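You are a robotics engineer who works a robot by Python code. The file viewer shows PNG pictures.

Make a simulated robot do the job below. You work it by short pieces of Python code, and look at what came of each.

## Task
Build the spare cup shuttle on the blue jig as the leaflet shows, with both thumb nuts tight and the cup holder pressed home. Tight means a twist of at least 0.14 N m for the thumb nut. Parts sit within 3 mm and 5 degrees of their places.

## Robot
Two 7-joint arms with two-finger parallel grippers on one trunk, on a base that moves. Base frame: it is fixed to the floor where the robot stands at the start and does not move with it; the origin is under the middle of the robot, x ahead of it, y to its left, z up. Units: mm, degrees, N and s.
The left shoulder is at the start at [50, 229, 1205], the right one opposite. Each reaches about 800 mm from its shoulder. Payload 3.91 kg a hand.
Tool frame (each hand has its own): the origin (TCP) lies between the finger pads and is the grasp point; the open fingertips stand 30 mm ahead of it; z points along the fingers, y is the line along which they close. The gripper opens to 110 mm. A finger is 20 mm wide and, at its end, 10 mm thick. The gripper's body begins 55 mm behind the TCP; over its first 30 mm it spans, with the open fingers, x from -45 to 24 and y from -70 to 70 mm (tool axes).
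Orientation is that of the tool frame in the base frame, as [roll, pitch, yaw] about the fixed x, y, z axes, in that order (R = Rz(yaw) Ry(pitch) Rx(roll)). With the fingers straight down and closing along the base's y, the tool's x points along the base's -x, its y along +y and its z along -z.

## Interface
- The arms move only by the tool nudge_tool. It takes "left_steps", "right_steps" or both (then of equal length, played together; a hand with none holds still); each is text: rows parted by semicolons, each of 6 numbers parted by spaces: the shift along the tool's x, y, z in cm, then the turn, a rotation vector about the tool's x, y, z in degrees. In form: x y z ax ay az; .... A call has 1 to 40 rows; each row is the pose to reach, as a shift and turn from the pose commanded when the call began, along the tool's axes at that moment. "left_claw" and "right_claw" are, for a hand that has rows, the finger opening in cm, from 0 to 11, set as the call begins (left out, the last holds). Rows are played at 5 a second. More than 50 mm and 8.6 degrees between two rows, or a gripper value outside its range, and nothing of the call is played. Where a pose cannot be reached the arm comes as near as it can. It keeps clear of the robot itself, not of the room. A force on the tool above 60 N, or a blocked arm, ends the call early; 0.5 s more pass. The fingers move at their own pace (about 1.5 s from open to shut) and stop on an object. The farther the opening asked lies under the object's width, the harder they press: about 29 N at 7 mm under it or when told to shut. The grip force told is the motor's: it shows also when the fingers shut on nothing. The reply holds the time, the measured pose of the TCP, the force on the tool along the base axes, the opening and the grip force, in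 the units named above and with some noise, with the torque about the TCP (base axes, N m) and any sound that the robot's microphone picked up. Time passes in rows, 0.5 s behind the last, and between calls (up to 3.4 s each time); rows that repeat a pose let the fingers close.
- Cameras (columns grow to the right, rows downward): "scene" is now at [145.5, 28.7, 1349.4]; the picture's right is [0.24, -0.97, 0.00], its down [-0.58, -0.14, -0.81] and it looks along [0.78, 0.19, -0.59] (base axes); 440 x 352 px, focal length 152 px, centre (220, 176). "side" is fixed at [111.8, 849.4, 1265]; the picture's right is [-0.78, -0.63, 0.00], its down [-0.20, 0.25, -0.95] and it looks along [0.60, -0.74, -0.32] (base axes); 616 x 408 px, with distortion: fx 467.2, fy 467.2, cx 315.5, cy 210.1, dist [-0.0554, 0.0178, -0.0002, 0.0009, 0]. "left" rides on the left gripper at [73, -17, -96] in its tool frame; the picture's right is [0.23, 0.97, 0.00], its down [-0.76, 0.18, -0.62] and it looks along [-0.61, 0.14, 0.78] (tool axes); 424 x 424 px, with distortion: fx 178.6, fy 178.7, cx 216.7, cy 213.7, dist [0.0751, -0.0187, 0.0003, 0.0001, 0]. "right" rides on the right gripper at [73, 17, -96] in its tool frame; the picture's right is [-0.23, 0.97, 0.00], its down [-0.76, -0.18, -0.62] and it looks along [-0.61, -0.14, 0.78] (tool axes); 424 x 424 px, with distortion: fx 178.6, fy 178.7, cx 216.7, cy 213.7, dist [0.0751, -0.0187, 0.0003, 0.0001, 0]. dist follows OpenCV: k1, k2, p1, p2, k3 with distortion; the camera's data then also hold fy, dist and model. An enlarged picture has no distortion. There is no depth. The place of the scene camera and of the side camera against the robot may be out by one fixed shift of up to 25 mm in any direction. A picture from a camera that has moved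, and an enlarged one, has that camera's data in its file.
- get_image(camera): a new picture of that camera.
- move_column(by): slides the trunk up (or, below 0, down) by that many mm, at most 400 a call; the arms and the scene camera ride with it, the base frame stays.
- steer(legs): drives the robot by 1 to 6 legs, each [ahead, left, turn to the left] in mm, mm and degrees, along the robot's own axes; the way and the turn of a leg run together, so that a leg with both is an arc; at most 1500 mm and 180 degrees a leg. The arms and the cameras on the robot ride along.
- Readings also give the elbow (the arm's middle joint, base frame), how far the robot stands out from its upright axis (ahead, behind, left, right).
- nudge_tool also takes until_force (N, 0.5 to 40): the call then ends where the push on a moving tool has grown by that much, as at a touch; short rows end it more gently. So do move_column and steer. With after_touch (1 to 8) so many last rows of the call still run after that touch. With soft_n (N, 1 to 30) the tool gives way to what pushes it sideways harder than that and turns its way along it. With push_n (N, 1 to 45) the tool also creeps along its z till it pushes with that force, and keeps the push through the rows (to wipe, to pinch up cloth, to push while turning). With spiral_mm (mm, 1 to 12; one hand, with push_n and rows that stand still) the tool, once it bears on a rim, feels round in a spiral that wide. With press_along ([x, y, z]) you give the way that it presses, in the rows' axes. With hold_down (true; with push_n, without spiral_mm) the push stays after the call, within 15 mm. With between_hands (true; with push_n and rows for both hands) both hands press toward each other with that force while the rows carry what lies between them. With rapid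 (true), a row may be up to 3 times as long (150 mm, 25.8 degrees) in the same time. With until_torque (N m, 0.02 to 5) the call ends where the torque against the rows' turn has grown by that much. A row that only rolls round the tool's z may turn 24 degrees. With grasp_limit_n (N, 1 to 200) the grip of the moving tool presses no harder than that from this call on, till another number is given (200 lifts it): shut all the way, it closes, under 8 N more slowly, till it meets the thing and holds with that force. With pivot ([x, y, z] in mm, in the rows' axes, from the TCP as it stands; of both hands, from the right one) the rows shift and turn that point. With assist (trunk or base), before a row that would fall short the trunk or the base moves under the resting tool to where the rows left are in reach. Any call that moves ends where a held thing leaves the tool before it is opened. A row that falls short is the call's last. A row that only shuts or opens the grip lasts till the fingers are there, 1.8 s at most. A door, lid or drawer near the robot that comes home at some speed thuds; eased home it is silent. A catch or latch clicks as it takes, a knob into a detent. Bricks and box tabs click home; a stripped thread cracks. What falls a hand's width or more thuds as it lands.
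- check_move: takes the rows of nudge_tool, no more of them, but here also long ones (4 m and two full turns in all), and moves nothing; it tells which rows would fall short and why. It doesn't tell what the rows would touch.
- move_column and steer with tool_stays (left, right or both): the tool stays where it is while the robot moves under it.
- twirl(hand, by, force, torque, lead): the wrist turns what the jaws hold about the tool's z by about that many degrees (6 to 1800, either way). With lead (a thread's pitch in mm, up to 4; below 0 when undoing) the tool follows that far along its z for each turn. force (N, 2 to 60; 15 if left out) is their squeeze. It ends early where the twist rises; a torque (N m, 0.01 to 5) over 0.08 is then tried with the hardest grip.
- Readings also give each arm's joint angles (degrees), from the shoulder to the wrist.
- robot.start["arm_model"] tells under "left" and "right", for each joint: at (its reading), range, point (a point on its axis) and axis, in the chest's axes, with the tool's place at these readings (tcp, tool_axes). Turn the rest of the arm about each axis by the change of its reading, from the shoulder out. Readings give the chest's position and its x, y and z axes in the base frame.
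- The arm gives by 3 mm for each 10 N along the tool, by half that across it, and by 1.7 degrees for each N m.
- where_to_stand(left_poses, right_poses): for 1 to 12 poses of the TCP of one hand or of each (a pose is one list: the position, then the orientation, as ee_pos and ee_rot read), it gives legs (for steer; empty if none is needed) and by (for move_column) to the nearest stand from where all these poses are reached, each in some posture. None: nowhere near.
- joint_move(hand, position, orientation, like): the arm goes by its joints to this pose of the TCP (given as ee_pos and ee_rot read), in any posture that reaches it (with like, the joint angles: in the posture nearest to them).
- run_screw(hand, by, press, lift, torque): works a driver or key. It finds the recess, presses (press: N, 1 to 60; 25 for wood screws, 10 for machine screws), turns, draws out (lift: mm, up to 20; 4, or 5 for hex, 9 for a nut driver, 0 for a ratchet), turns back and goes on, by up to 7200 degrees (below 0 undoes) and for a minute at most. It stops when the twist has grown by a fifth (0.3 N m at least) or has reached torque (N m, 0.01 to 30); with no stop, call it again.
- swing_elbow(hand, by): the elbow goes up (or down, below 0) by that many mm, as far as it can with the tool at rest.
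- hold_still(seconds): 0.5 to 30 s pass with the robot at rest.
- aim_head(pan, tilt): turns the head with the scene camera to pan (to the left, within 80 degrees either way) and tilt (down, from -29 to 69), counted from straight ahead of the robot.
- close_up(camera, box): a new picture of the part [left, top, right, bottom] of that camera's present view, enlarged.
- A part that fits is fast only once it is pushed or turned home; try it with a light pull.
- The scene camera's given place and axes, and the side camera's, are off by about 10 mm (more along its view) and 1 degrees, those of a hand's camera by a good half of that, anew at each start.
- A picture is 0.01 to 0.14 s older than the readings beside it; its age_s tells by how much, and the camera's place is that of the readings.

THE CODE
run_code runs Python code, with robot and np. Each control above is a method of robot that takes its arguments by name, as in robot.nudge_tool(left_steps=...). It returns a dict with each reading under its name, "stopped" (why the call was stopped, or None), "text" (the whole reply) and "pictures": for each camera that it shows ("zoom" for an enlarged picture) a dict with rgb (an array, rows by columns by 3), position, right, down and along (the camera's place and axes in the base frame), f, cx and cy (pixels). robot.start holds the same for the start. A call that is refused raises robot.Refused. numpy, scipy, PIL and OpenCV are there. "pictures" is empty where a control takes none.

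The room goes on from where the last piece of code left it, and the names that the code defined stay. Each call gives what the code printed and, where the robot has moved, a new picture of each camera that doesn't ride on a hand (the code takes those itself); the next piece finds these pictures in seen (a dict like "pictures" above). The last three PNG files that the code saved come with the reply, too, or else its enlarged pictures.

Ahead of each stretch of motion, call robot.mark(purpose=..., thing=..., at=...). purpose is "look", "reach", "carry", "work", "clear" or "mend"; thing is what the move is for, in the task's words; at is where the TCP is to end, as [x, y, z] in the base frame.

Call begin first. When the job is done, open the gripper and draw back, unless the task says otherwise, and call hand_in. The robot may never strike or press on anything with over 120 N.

Request:
begin()

```text
The code runs in /workdir/runs/start0.
time: 0.0
left_ee_pos: [296.1, 353.3, 1194.0]
left_ee_rot: [-180.0, 0.0, -179.9]
left_ft_force: [-0.4, 0.4, 0.0]
left_wrist_torque: [-0.02, -0.01, 0.02]
left_width: 110.1
left_gripper_force: 0.1
left_joint angles: [12.6, 115.7, 11.3, 122.4, 124.5, -95.6, 33.9]
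left_elbow: [40.0, 507.8, 1344.4]
right_ee_pos: [286.6, 35.9, 1220.8]
right_ee_rot: [-180.0, 0.0, 180.0]
right_ft_force: [-0.6, 0.0, -0.2]
right_wrist_torque: [0.0, 0.03, 0.0]
right_width: 110.0
right_gripper_force: 0.1
right_joint angles: [111.0, 6.8, -70.0, 103.2, -63.6, 105.6, -76.2]
right_elbow: [338.4, -247.6, 1322.8]
trunk travel left (down, up): [-425.0, 78.0]
robot x, y, heading: [-0.8, -3.3, -0.2]
stands out: [402.0, 295.0, 580.0, 307.0]
chest position: [0.5, 0.5, 1205.6]
chest axes: [[1.0, 0.0, 0.0], [0.0, 1.0, 0.0], [0.0, 0.0, 1.0]]
head pan, tilt: [13.9, 36.3]
at 0 s; pictures: scene, side
```

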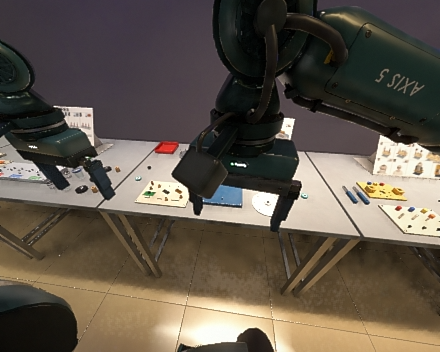

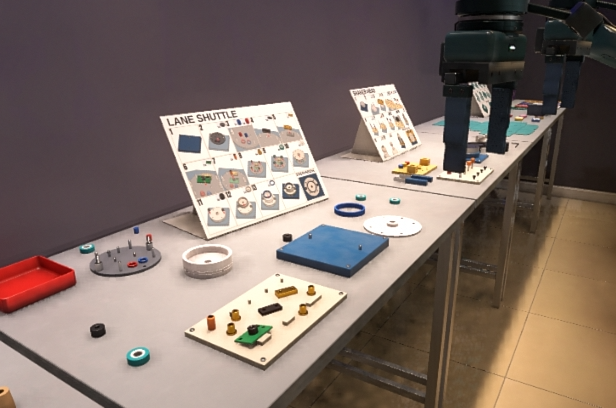

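```python
from PIL import Image
import cv2, os
print(robot.start.keys())
print(robot.start['text'] if 'text' in robot.start else '')
def save(p,name):
    Image.fromarray(np.asarray(p['rgb']).astype(np.uint8)).save(name)
r=robot.close_up(camera='side',box=[150,95,340,245])
p=r['pictures']['zoom']; print(p['rgb'].shape,{k:v for k,v in p.items() if k!='rgb'})
save(p,'a.png')
r=robot.close_up(camera='side',box=[170,260,360,380]); save(r['pictures']['zoom'],'b.png')
r=robot.close_up(camera='side',box=[260,180,440,290]); save(r['pictures']['zoom'],'c.png')
print(robot.start['arm_model'])
```

```text
dict_keys(['stopped', 'text', 'time', 'left_ee_pos', 'left_ee_rot', 'left_ft_force', 'left_wrist_torque', 'left_width', 'left_gripper_force', 'left_joint angles', 'left_elbow', 'right_ee_pos', 'right_ee_rot', 'right_ft_force', 'right_wrist_torque', 'right_width', 'right_gripper_force', 'right_joint angles', 'right_elbow', 'trunk travel left (down, up)', 'robot x, y, heading', 'stands out', 'chest position', 'chest axes', 'head pan, tilt', 'pictures', 'arm_model'])
time: 0.0
left_ee_pos: [296.1, 353.3, 1194.0]
left_ee_rot: [-180.0, 0.0, -179.9]
left_ft_force: [-0.4, 0.4, 0.0]
left_wrist_torque: [-0.02, -0.01, 0.02]
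left_width: 110.1
left_gripper_force: 0.1
left_joint angles: [12.6, 115.7, 11.3, 122.4, 124.5, -95.6, 33.9]
left_elbow: [40.0, 507.8, 1344.4]
right_ee_pos: [286.6, 35.9, 1220.8]
right_ee_rot: [-180.0, 0.0, 180.0]
right_ft_force: [-0.6, 0.0, -0.2]
right_wrist_torque: [0.0, 0.03, 0.0]
right_width: 110.0
right_gripper_force: 0.1
right_joint angles: [111.0, 6.8, -70.0, 103.2, -63.6, 105.6, -76.2]
right_elbow: [338.4, -247.6, 1322.8]
trunk travel left (down, up): [-425.0, 78.0]
robot x, y, heading: [-0.8, -3.3, -0.2]
stands out: [402.0, 295.0, 580.0, 307.0]
chest position: [0.5, 0.5, 1205.6]
chest axes: [[1.0, 0.0, 0.0], [0.0, 1.0, 0.0], [0.0, 0.0, 1.0]]
head pan, tilt: [13.9, 36.3]
(411, 616, 3) {'position': array([ 111.8,  849.4, 1265. ]), 'right': array([-0.7777, -0.6287,  0.    ]), 'down': array([-0.1998,  0.2471, -0.9482]), 'along': array([ 0.5961, -0.7374, -0.3178]), 'f': 1266.2, 'cx': 501.4, 'cy': 315.1, 'age_s': 0.073}
{'left': {'at': [12.58, 115.74, 11.29, 122.41, 124.54, -95.6, 33.94], 'range': [[-66.0, 170.0], [-23.0, 147.0], [-147.0, 147.0], [2.0, 144.0], [-164.0, 164.0], [-115.0, 115.0], [-172.0, 172.0]], 'point': [[50.0, 164.6, 0.0], [50.0, 229.0, 0.0], [41.2, 312.8, 39.4], [39.1, 506.5, 139.1], [126.6, 467.6, 159.8], [295.2, 354.5, 179.9], [295.2, 354.5, 124.9]], 'axis': [[0.0, -1.0, 0.0], [0.976, 0.0, 0.2177], [0.0946, -0.9008, -0.4238], [0.3834, 0.4258, -0.8195], [-0.8263, 0.5546, -0.0984], [-0.5573, -0.8303, -0.0004], [-0.0008, 0.0001, 1.0]], 'slides': [False, False, False, False, False, False, False], 'tcp': [295.4, 354.4, -10.1], 'tool_axes': [[-1.0, -0.0013, -0.0008], [-0.0013, 1.0, -0.0001], [0.0008, -0.0001, -1.0]]}, 'right': {'at': [110.96, 6.78, -69.96, 103.18, -63.64, 105.6, -76.19], 'range': [[-66.0, 170.0], [-23.0, 147.0], [-147.0, 147.0], [2.0, 144.0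], [-164.0, 164.0], [-115.0, 115.0], [-172.0, 172.0]], 'point': [[50.0, -164.6, 0.0], [50.0, -229.0, 0.0], [136.2, -240.0, 33.0], [337.1, -247.0, 117.3], [333.0, -155.2, 151.7], [286.1, 35.6, 206.6], [286.1, 35.6, 151.6]], 'axis': [[0.0, -1.0, 0.0], [0.3577, 0.0, -0.9339], [0.9273, -0.1181, 0.3552], [-0.3738, -0.3403, 0.8628], [-0.2299, 0.9352, 0.2692], [-0.9711, -0.2387, -0.0002], [0.0001, 0.0004, -1.0]], 'slides': [False, False, False, False, False, False, False], 'tcp': [286.1, 35.6, 16.6], 'tool_axes': [[-1.0, -0.0001, -0.0001], [-0.0001, 1.0, 0.0004], [0.0001, 0.0004, -1.0]]}}
at 0 s; pictures: a.png, b.png, c.png
```

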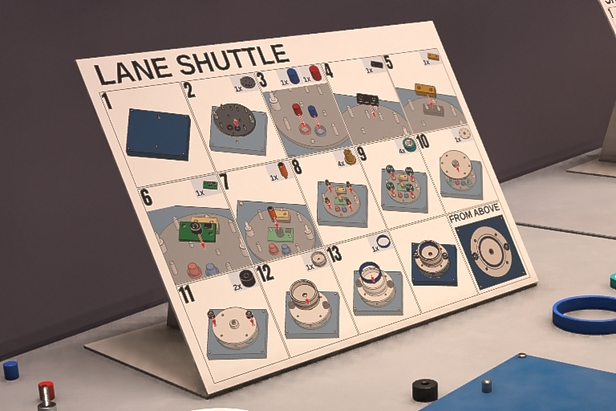

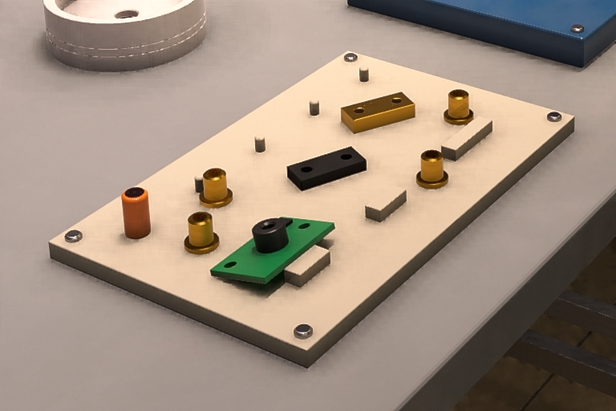

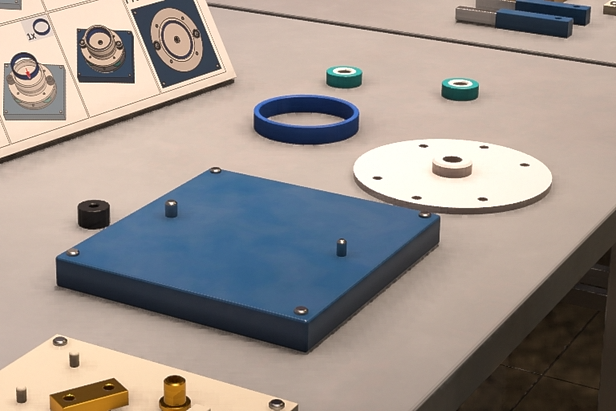

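```python
def zoom(cam,box,name=None,scale=1):
    r=robot.close_up(camera=cam,box=box); p=r['pictures']['zoom']
    if name:
        im=Image.fromarray(np.asarray(p['rgb']).astype(np.uint8))
        if scale!=1: im=im.resize((int(im.width*scale),int(im.height*scale)),Image.LANCZOS)
        im.save(name)
    return p
p=zoom('side',[165,108,245,162],'a.png',2)
p=zoom('side',[225,102,305,156],'b.png',2)
p=zoom('side',[178,148,258,202],'c.png',2)
print(p['rgb'].shape,p['f'])
```

```text
(411, 616, 3) 3526.7
at 0 s; pictures: a.png, b.png, c.png
```

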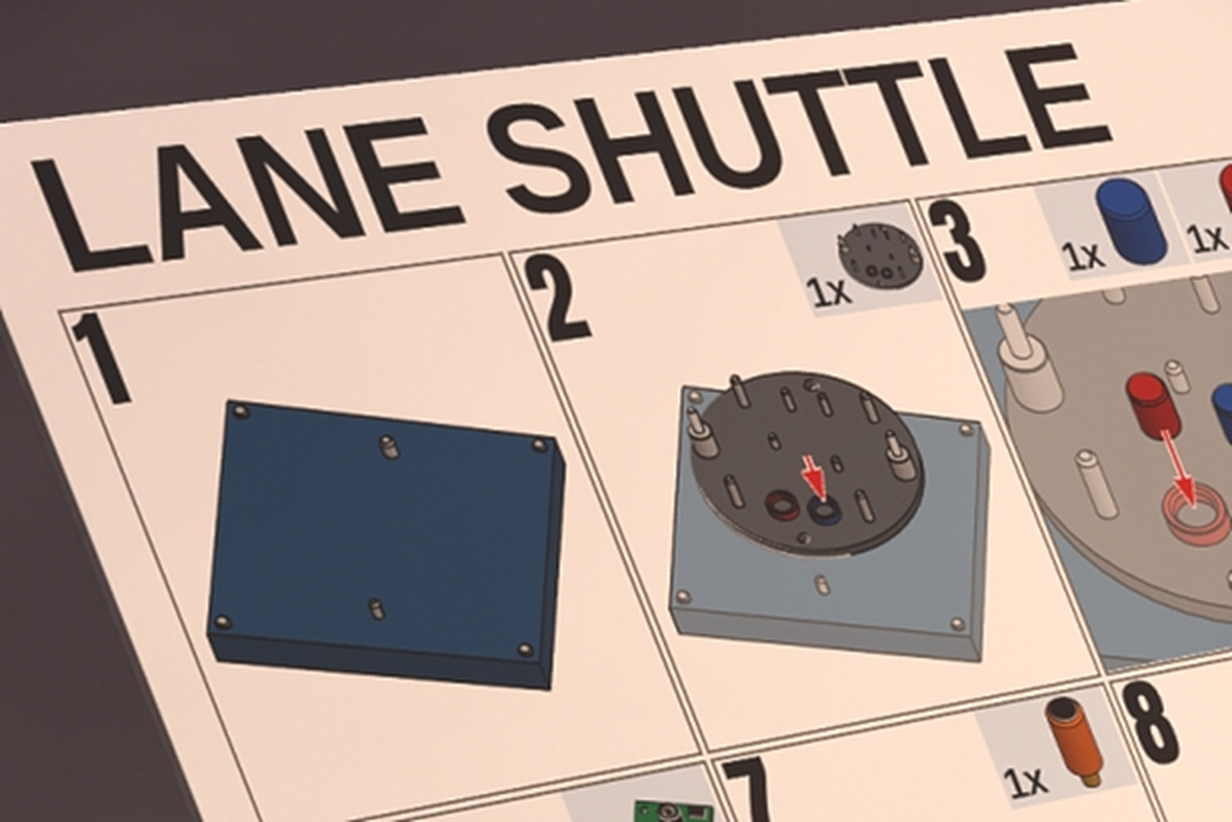

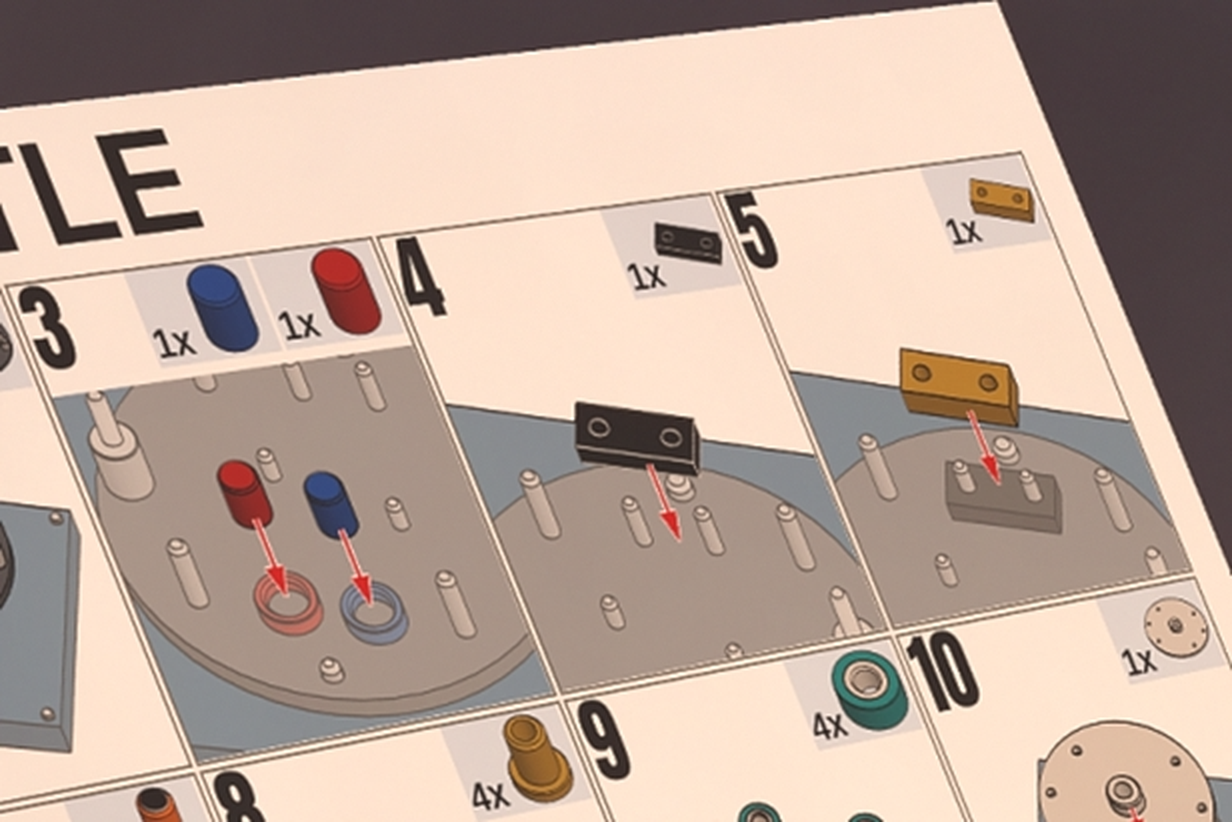

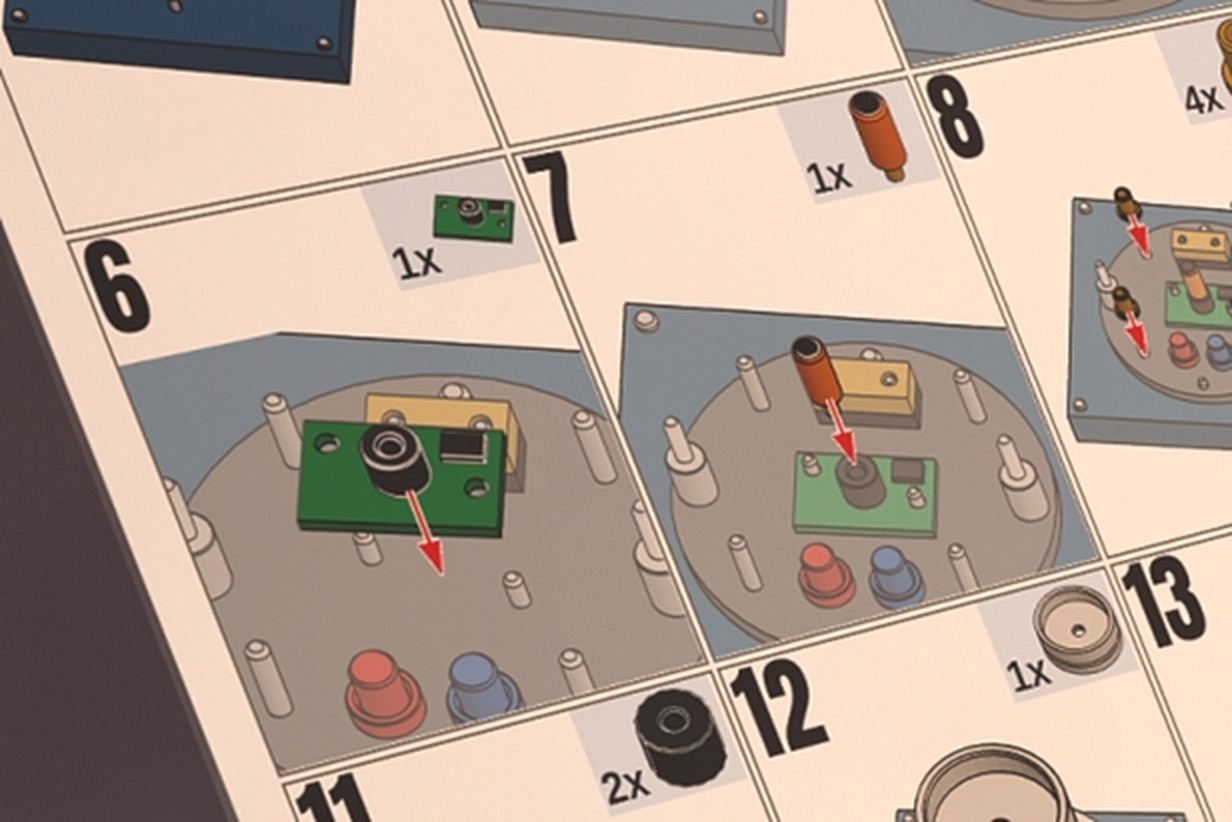

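```python
p=zoom('side',[235,135,315,189],'a.png',2)
p=zoom('side',[195,178,275,232],'b.png',2)
p=zoom('side',[252,162,332,216],'c.png',2)
```

```text
at 0 s; pictures: a.png, b.png, c.png
```

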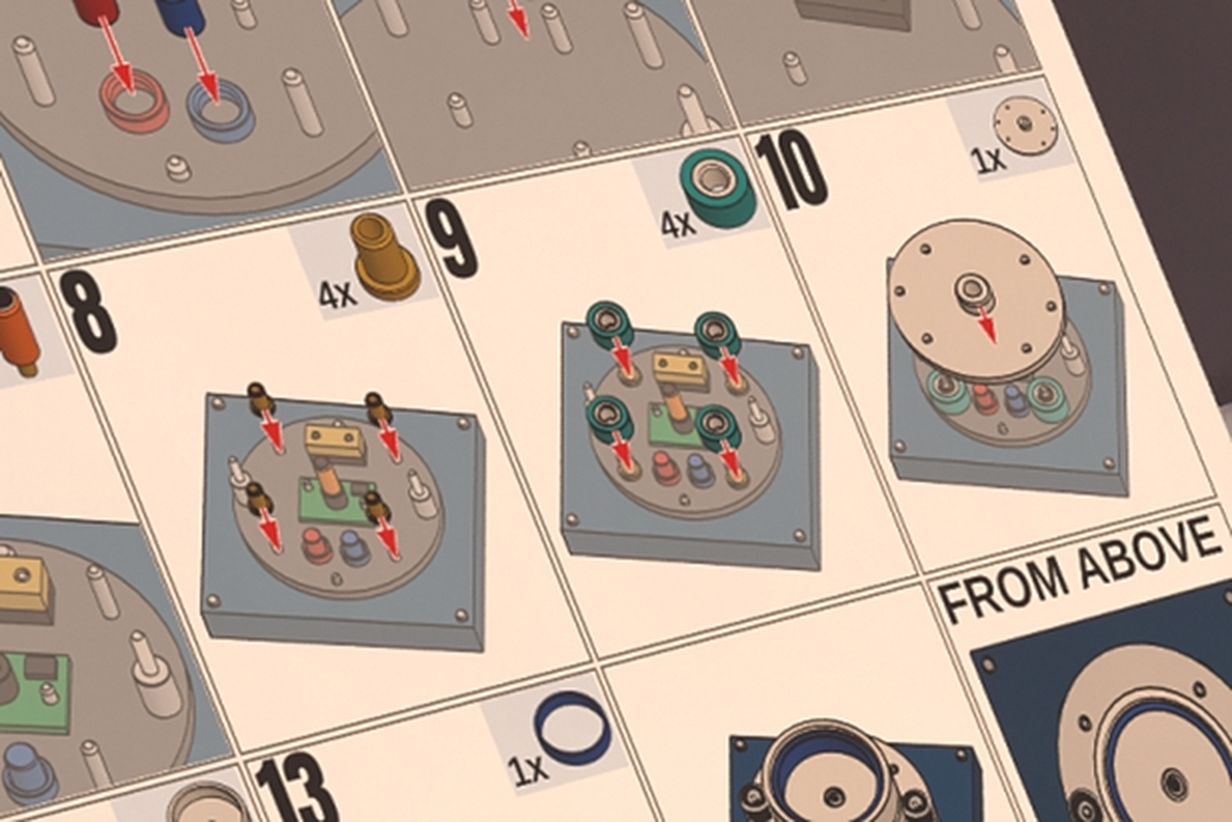

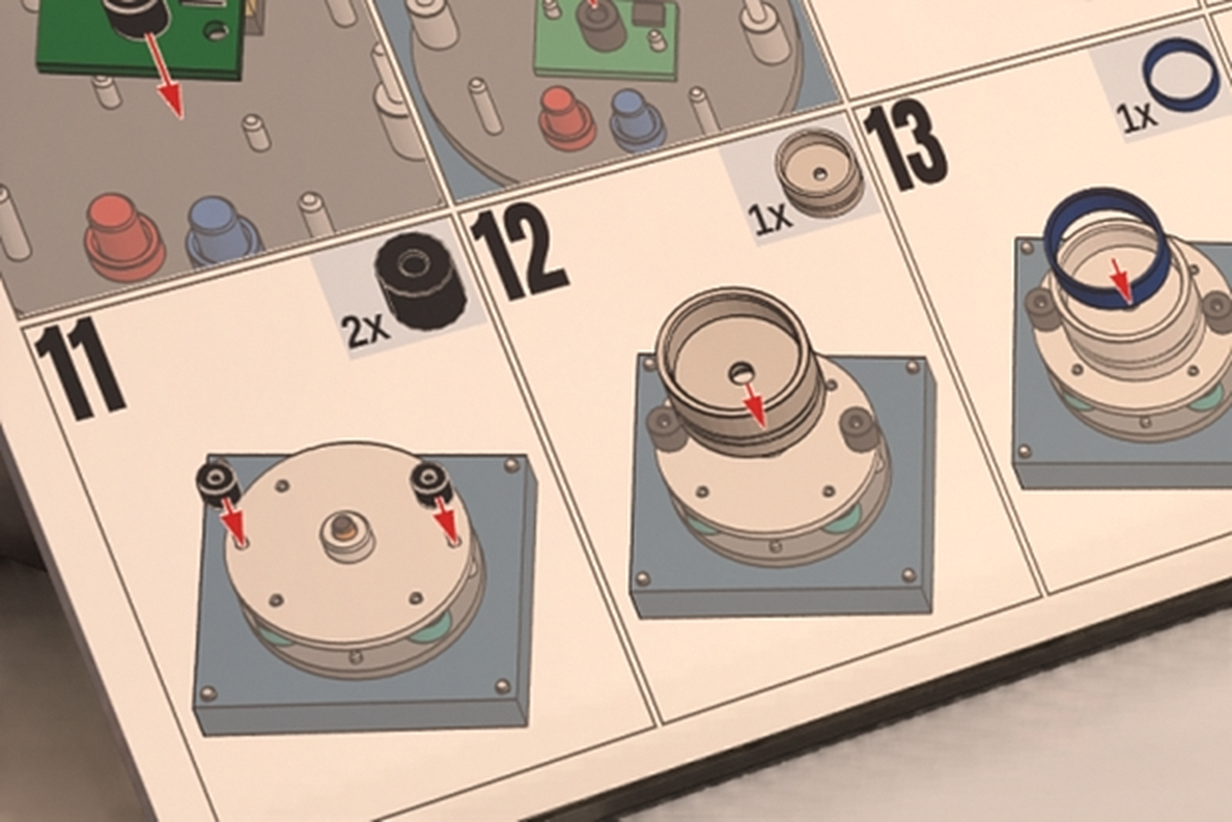

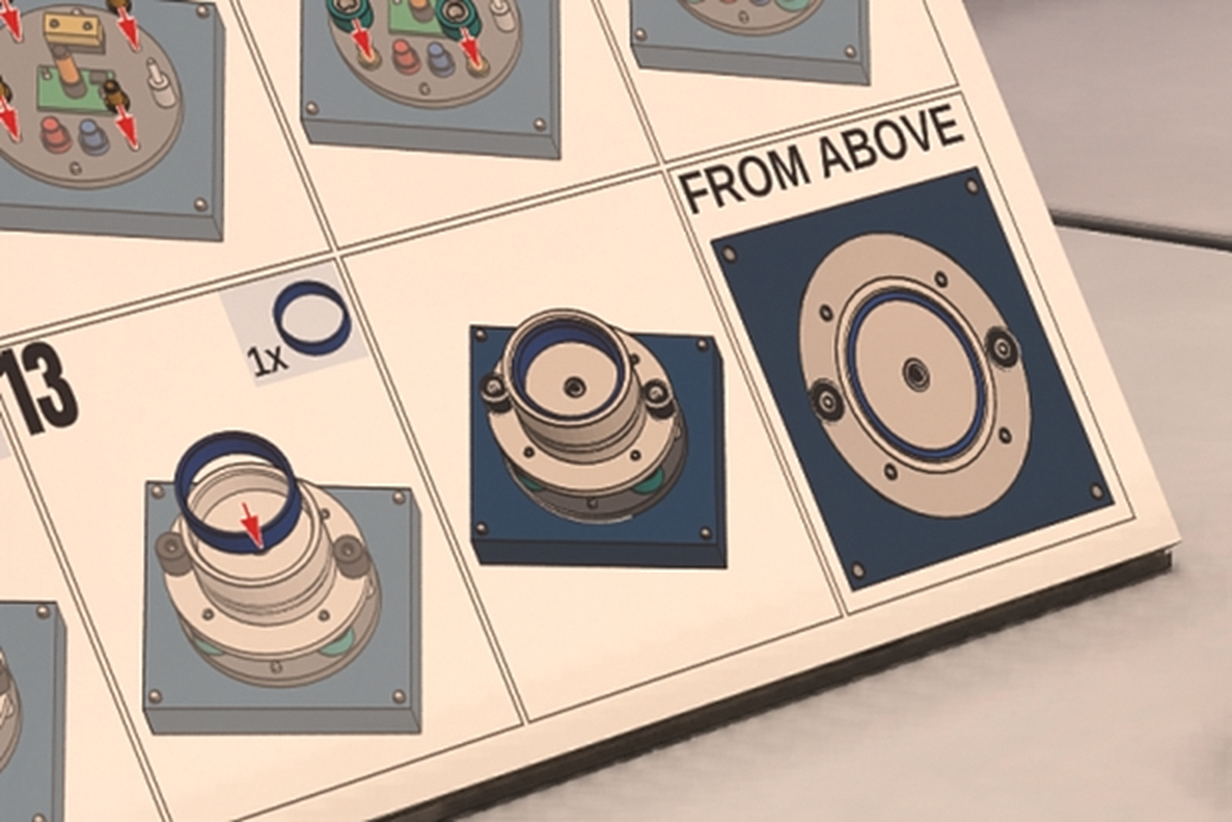

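```python
p=zoom('side',[75,220,175,286],'a.png',2)
p=zoom('side',[0,220,250,386],'b.png',2)
p=zoom('scene',[100,100,340,240],'c.png',3)
```

```text
at 0 s; pictures: a.png, b.png, c.png
```

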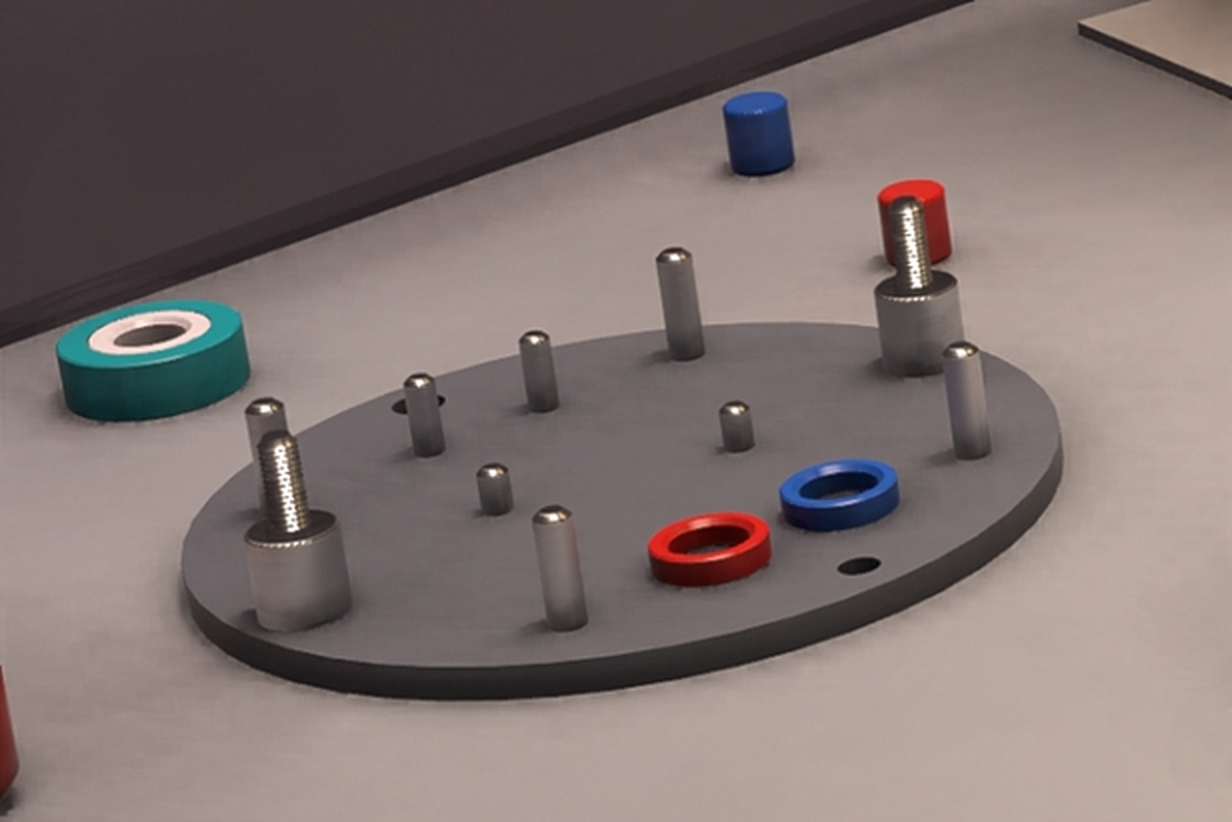

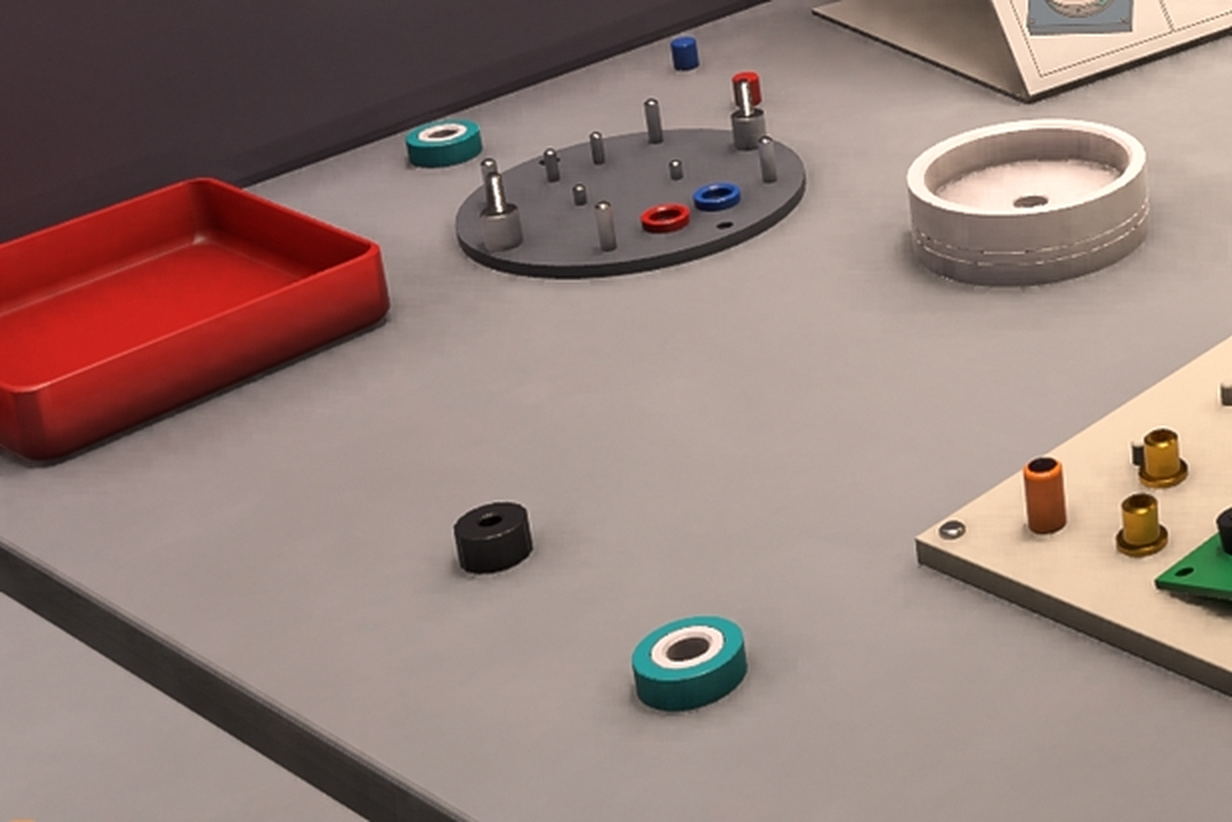

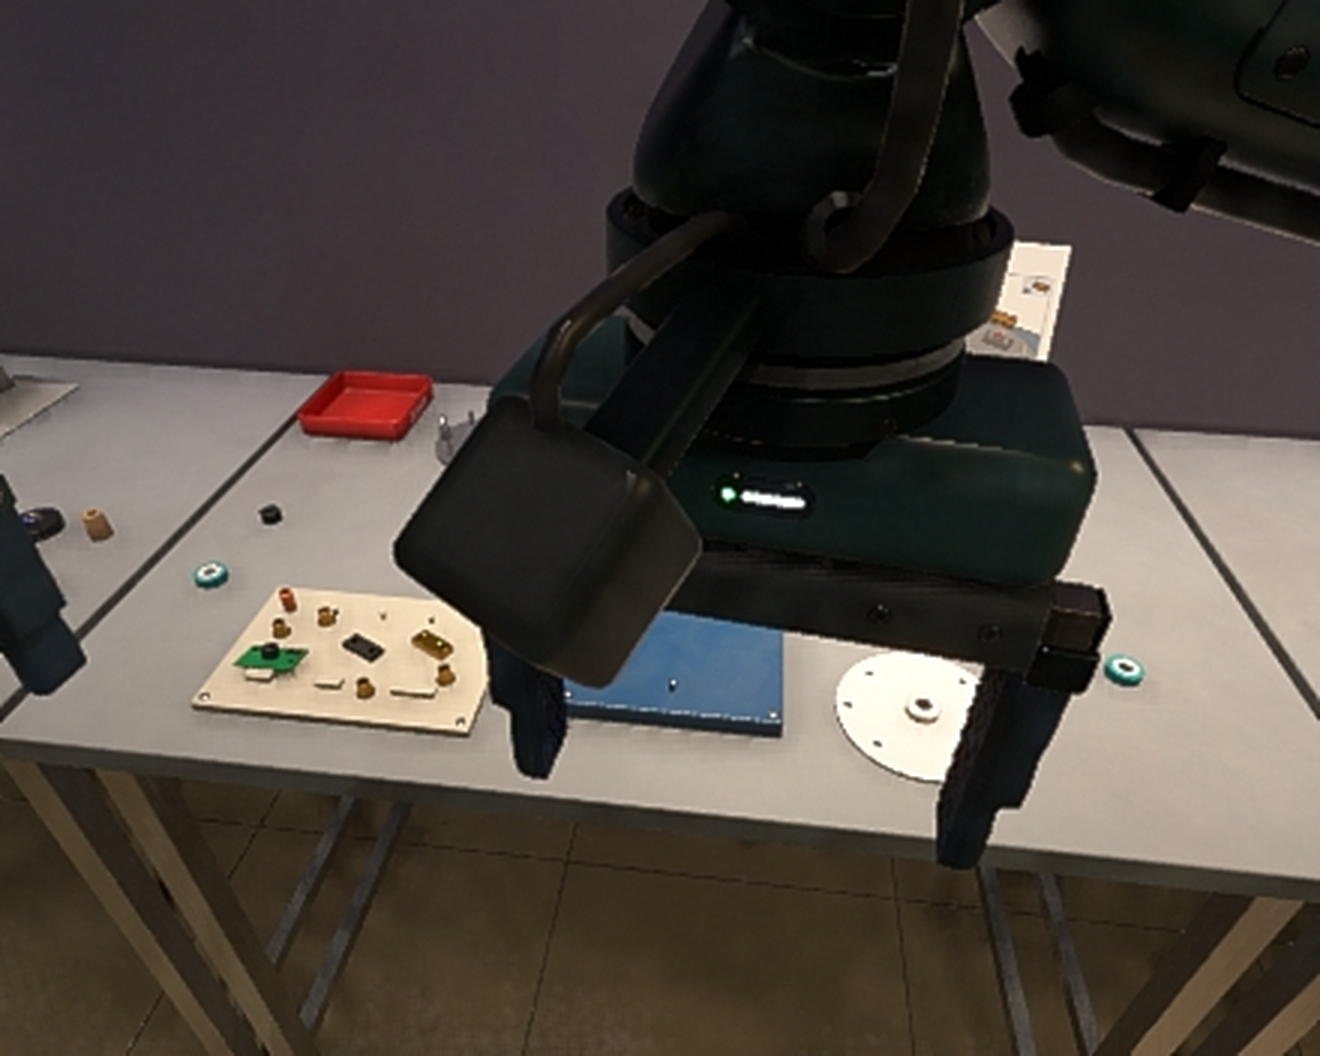

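```python
def img(cam,name=None,scale=2):
    r=robot.get_image(camera=cam); p=r['pictures'][cam]
    if name:
        im=Image.fromarray(np.asarray(p['rgb']).astype(np.uint8))
        im=im.resize((int(im.width*scale),int(im.height*scale)),Image.LANCZOS); im.save(name)
    return p
pl=img('left','a.png'); pr=img('right','b.png')
print({k:v for k,v in pl.items() if k!='rgb'}); print({k:v for k,v in pr.items() if k!='rgb'})
ps=img('side'); print({k:v for k,v in ps.items() if k!='rgb'})
pc=img('scene'); print({k:v for k,v in pc.items() if k!='rgb'})
print(robot.get_image(camera='left').keys())
```

```text
{'position': array([ 222.1,  338.8, 1291. ]), 'right': array([-2.293e-01,  9.733e-01, -9.000e-04]), 'down': array([0.7604, 0.1798, 0.624 ]), 'along': array([ 0.6076,  0.1423, -0.7815]), 'f': 178.6, 'cx': 216.7, 'cy': 213.7, 'fy': 178.7, 'dist': array([ 0.0751, -0.0187,  0.0003,  0.0001,  0.    ]), 'model': 'radial', 'age_s': 0.095}
{'position': array([ 214.7,   53.5, 1317.7]), 'right': array([2.279e-01, 9.737e-01, 8.000e-04]), 'down': array([ 0.7616, -0.1788,  0.6229]), 'along': array([ 0.6067, -0.1414, -0.7823]), 'f': 178.6, 'cx': 216.7, 'cy': 213.7, 'fy': 178.7, 'dist': array([ 0.0751, -0.0187,  0.0003,  0.0001,  0.    ]), 'model': 'radial', 'age_s': 0.074}
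{'position': array([ 111.8,  849.4, 1265. ]), 'right': array([-0.7777, -0.6287,  0.    ]), 'down': array([-0.1998,  0.2471, -0.9482]), 'along': array([ 0.5961, -0.7374, -0.3178]), 'f': 467.2, 'cx': 315.5, 'cy': 210.1, 'fy': 467.2, 'dist': array([-0.0554,  0.0178, -0.0002,  0.0009,  0.    ]), 'model': 'radial', 'age_s': 0.073}
{'position': array([ 145.5,   28.7, 1349.4]), 'right': array([ 0.2396, -0.9709,  0.    ]), 'down': array([-0.5751, -0.142 , -0.8057]), 'along': array([ 0.7822,  0.1931, -0.5924]), 'f': 152.1, 'cx': 220.0, 'cy': 176.0, 'age_s': 0.073}
dict_keys(['stopped', 'text', 'taken', 'pictures'])
at 0 s; pictures: a.png, b.png
```

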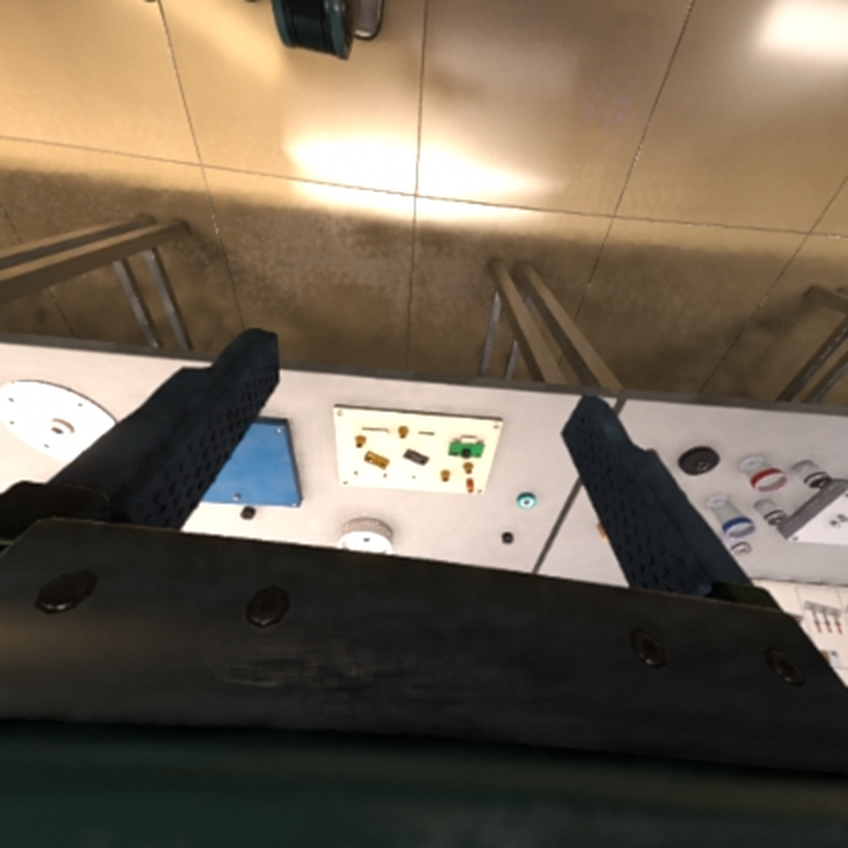

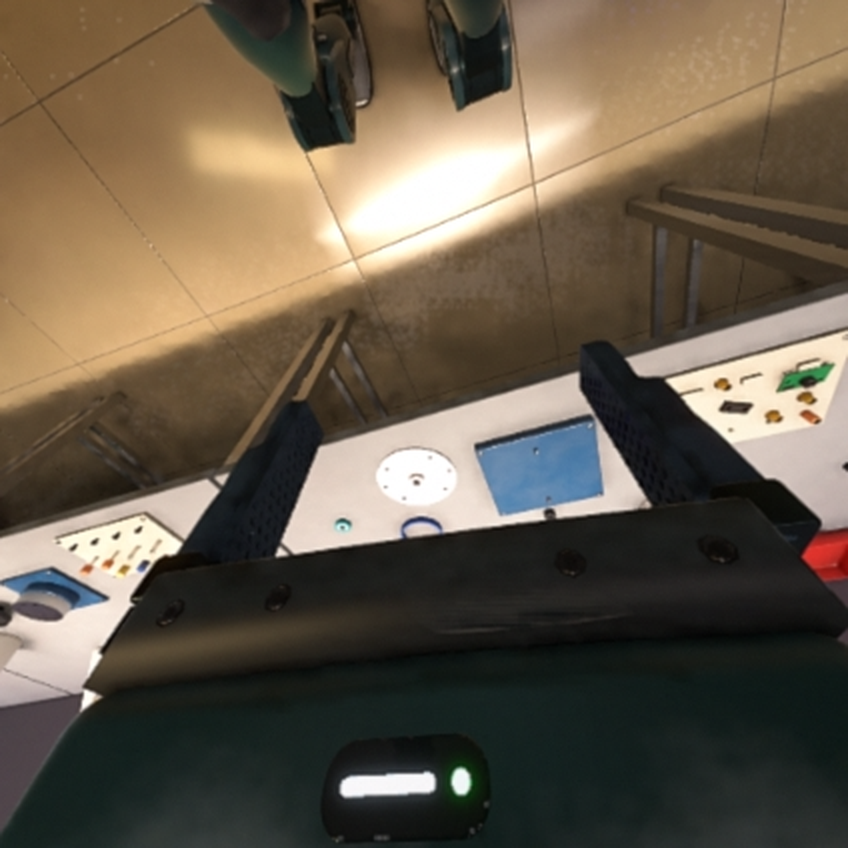

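```python
from scipy.spatial.transform import Rotation as Rot
np.set_printoptions(precision=2,suppress=True,linewidth=160)
def ray(p,u,v):
    if 'dist' in p and p.get('dist') is not None:
        K=np.array([[p['f'],0,p['cx']],[0,p.get('fy',p['f']),p['cy']],[0,0,1.]])
        x,y=cv2.undistortPoints(np.array([[[u,v]]],float),K,np.array(p['dist'],float))[0,0]
    else:
        x=(u-p['cx'])/p['f']; y=(v-p['cy'])/p.get('fy',p['f'])
    d=np.array(p['along'])+x*np.array(p['right'])+y*np.array(p['down'])
    return np.array(p['position'],float),d/np.linalg.norm(d)
def onz(p,u,v,z):
    o,d=ray(p,u,v); return o+d*(z-o[2])/d[2]
def tri(rays):
    A=np.zeros((3,3));b=np.zeros(3)
    for o,d in rays:
        M=np.eye(3)-np.outer(d,d);A+=M;b+=M@o
    X=np.linalg.solve(A,b)
    return X,[np.linalg.norm(np.cross(X-o,d)) for o,d in rays]
def proj(p,X):
    X=np.atleast_2d(X)-np.array(p['position'])
    c=np.stack([X@p['right'],X@p['down'],X@p['along']],1)
    x=c[:,0]/c[:,2];y=c[:,1]/c[:,2]
    if p.get('dist') is not None:
        k1,k2,p1,p2,k3=p['dist'];r2=x*x+y*y;s=1+k1*r2+k2*r2**2+k3*r2**3
        x,y=x*s+2*p1*x*y+p2*(r2+2*x*x),y*s+p1*(r2+2*y*y)+2*p2*x*y
    return np.stack([p['cx']+p['f']*x,p['cy']+p.get('fy',p['f'])*y],1)
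Z={}
Z['L0tray']=zoom('left',[160,185,270,295],'a.png',2)
Z['R0jig']=zoom('right',[180,180,310,310],'b.png',2)
Z['C0tray']=zoom('scene',[125,175,205,239],'c.png',2)
for k in Z: print(k,Z[k]['rgb'].shape,{a:b for a,b in Z[k].items() if a!='rgb'})
```

```text
L0tray (424, 424, 3) {'position': array([ 222.1,  338.8, 1291. ]), 'right': array([-0.23,  0.97, -0.  ]), 'down': array([0.76, 0.18, 0.62]), 'along': array([ 0.61,  0.14, -0.78]), 'f': 694.5, 'cx': 218.3, 'cy': 111.8, 'age_s': 0.095}
R0jig (424, 424, 3) {'position': array([ 214.7,   53.5, 1317.7]), 'right': array([0.23, 0.97, 0.  ]), 'down': array([ 0.76, -0.18,  0.62]), 'along': array([ 0.61, -0.14, -0.78]), 'f': 592.2, 'cx': 120.8, 'cy': 111.4, 'age_s': 0.074}
C0tray (352, 440, 3) {'position': array([ 145.5,   28.7, 1349.4]), 'right': array([ 0.24, -0.97,  0.  ]), 'down': array([-0.58, -0.14, -0.81]), 'along': array([ 0.78,  0.19, -0.59]), 'f': 836.5, 'cx': 522.5, 'cy': 5.5, 'age_s': 0.073}
at 0 s; pictures: a.png, b.png, c.png
```

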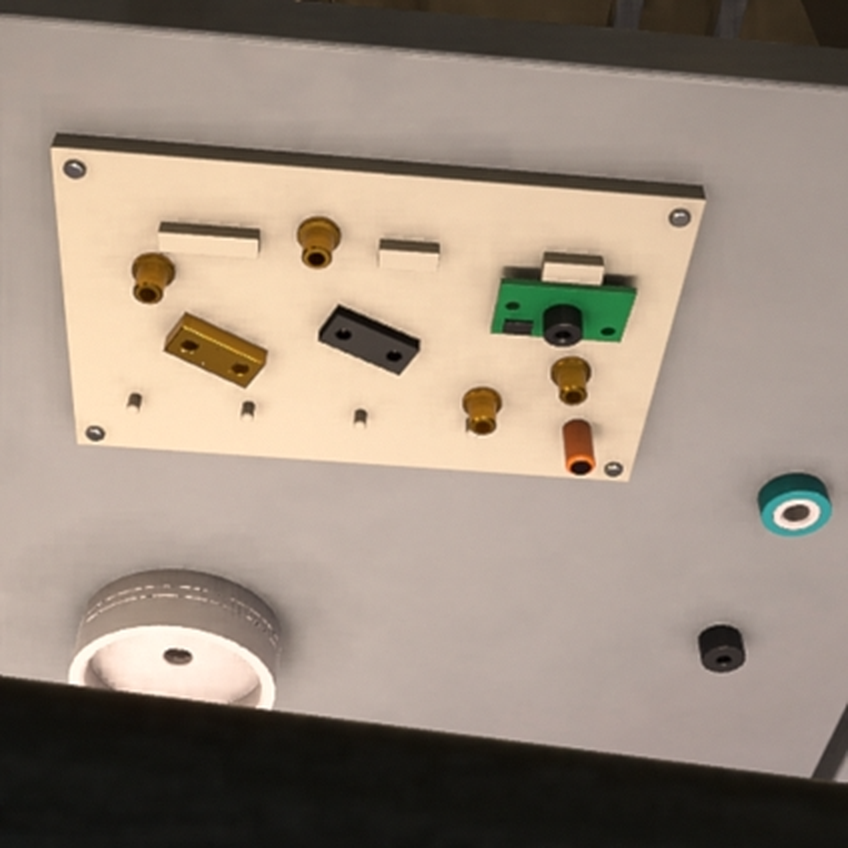

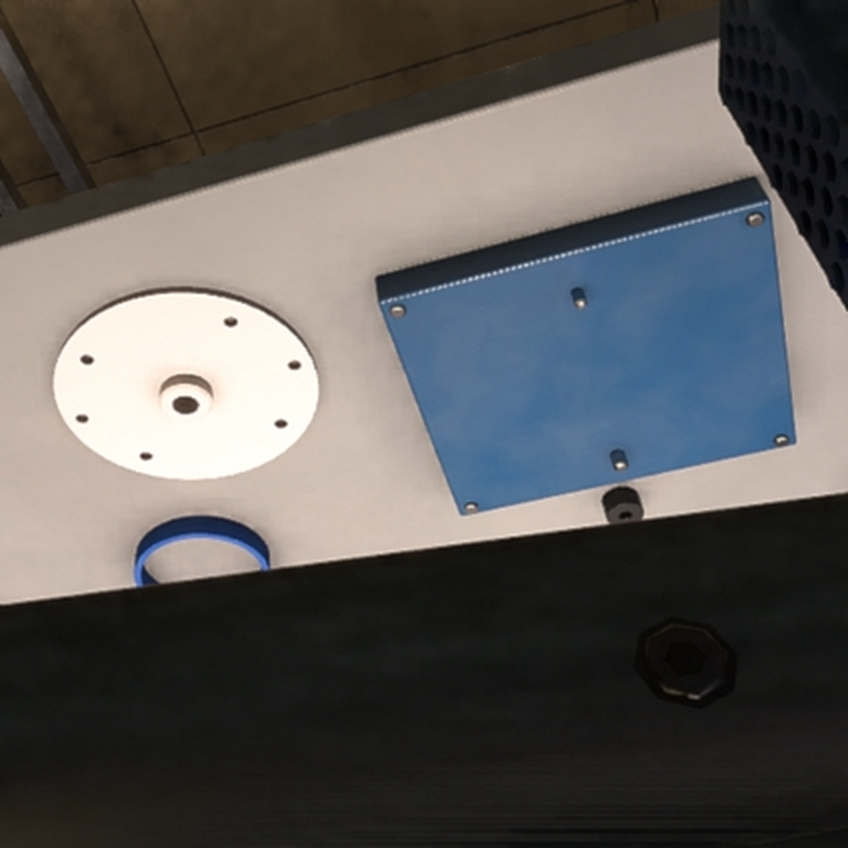

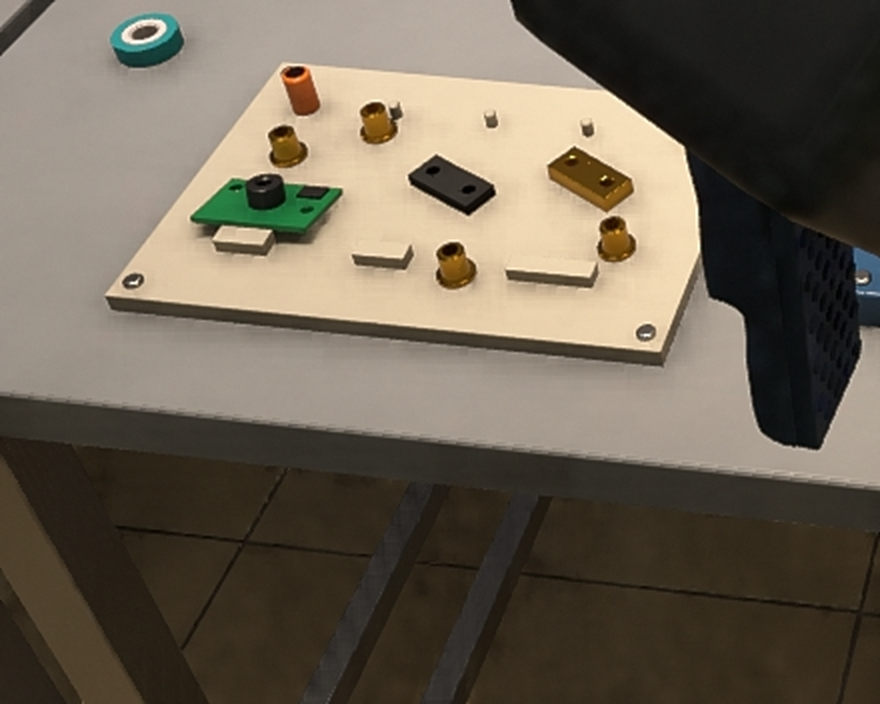

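```python
Z['S0tray']=zoom('side',[180,265,355,381],'a.png',2)
Z['S0jig']=zoom('side',[270,205,395,288],'b.png',2)
Z['C0jig']=zoom('scene',[195,175,285,247],'c.png',2)
```

```text
at 0 s; pictures: a.png, b.png, c.png
```

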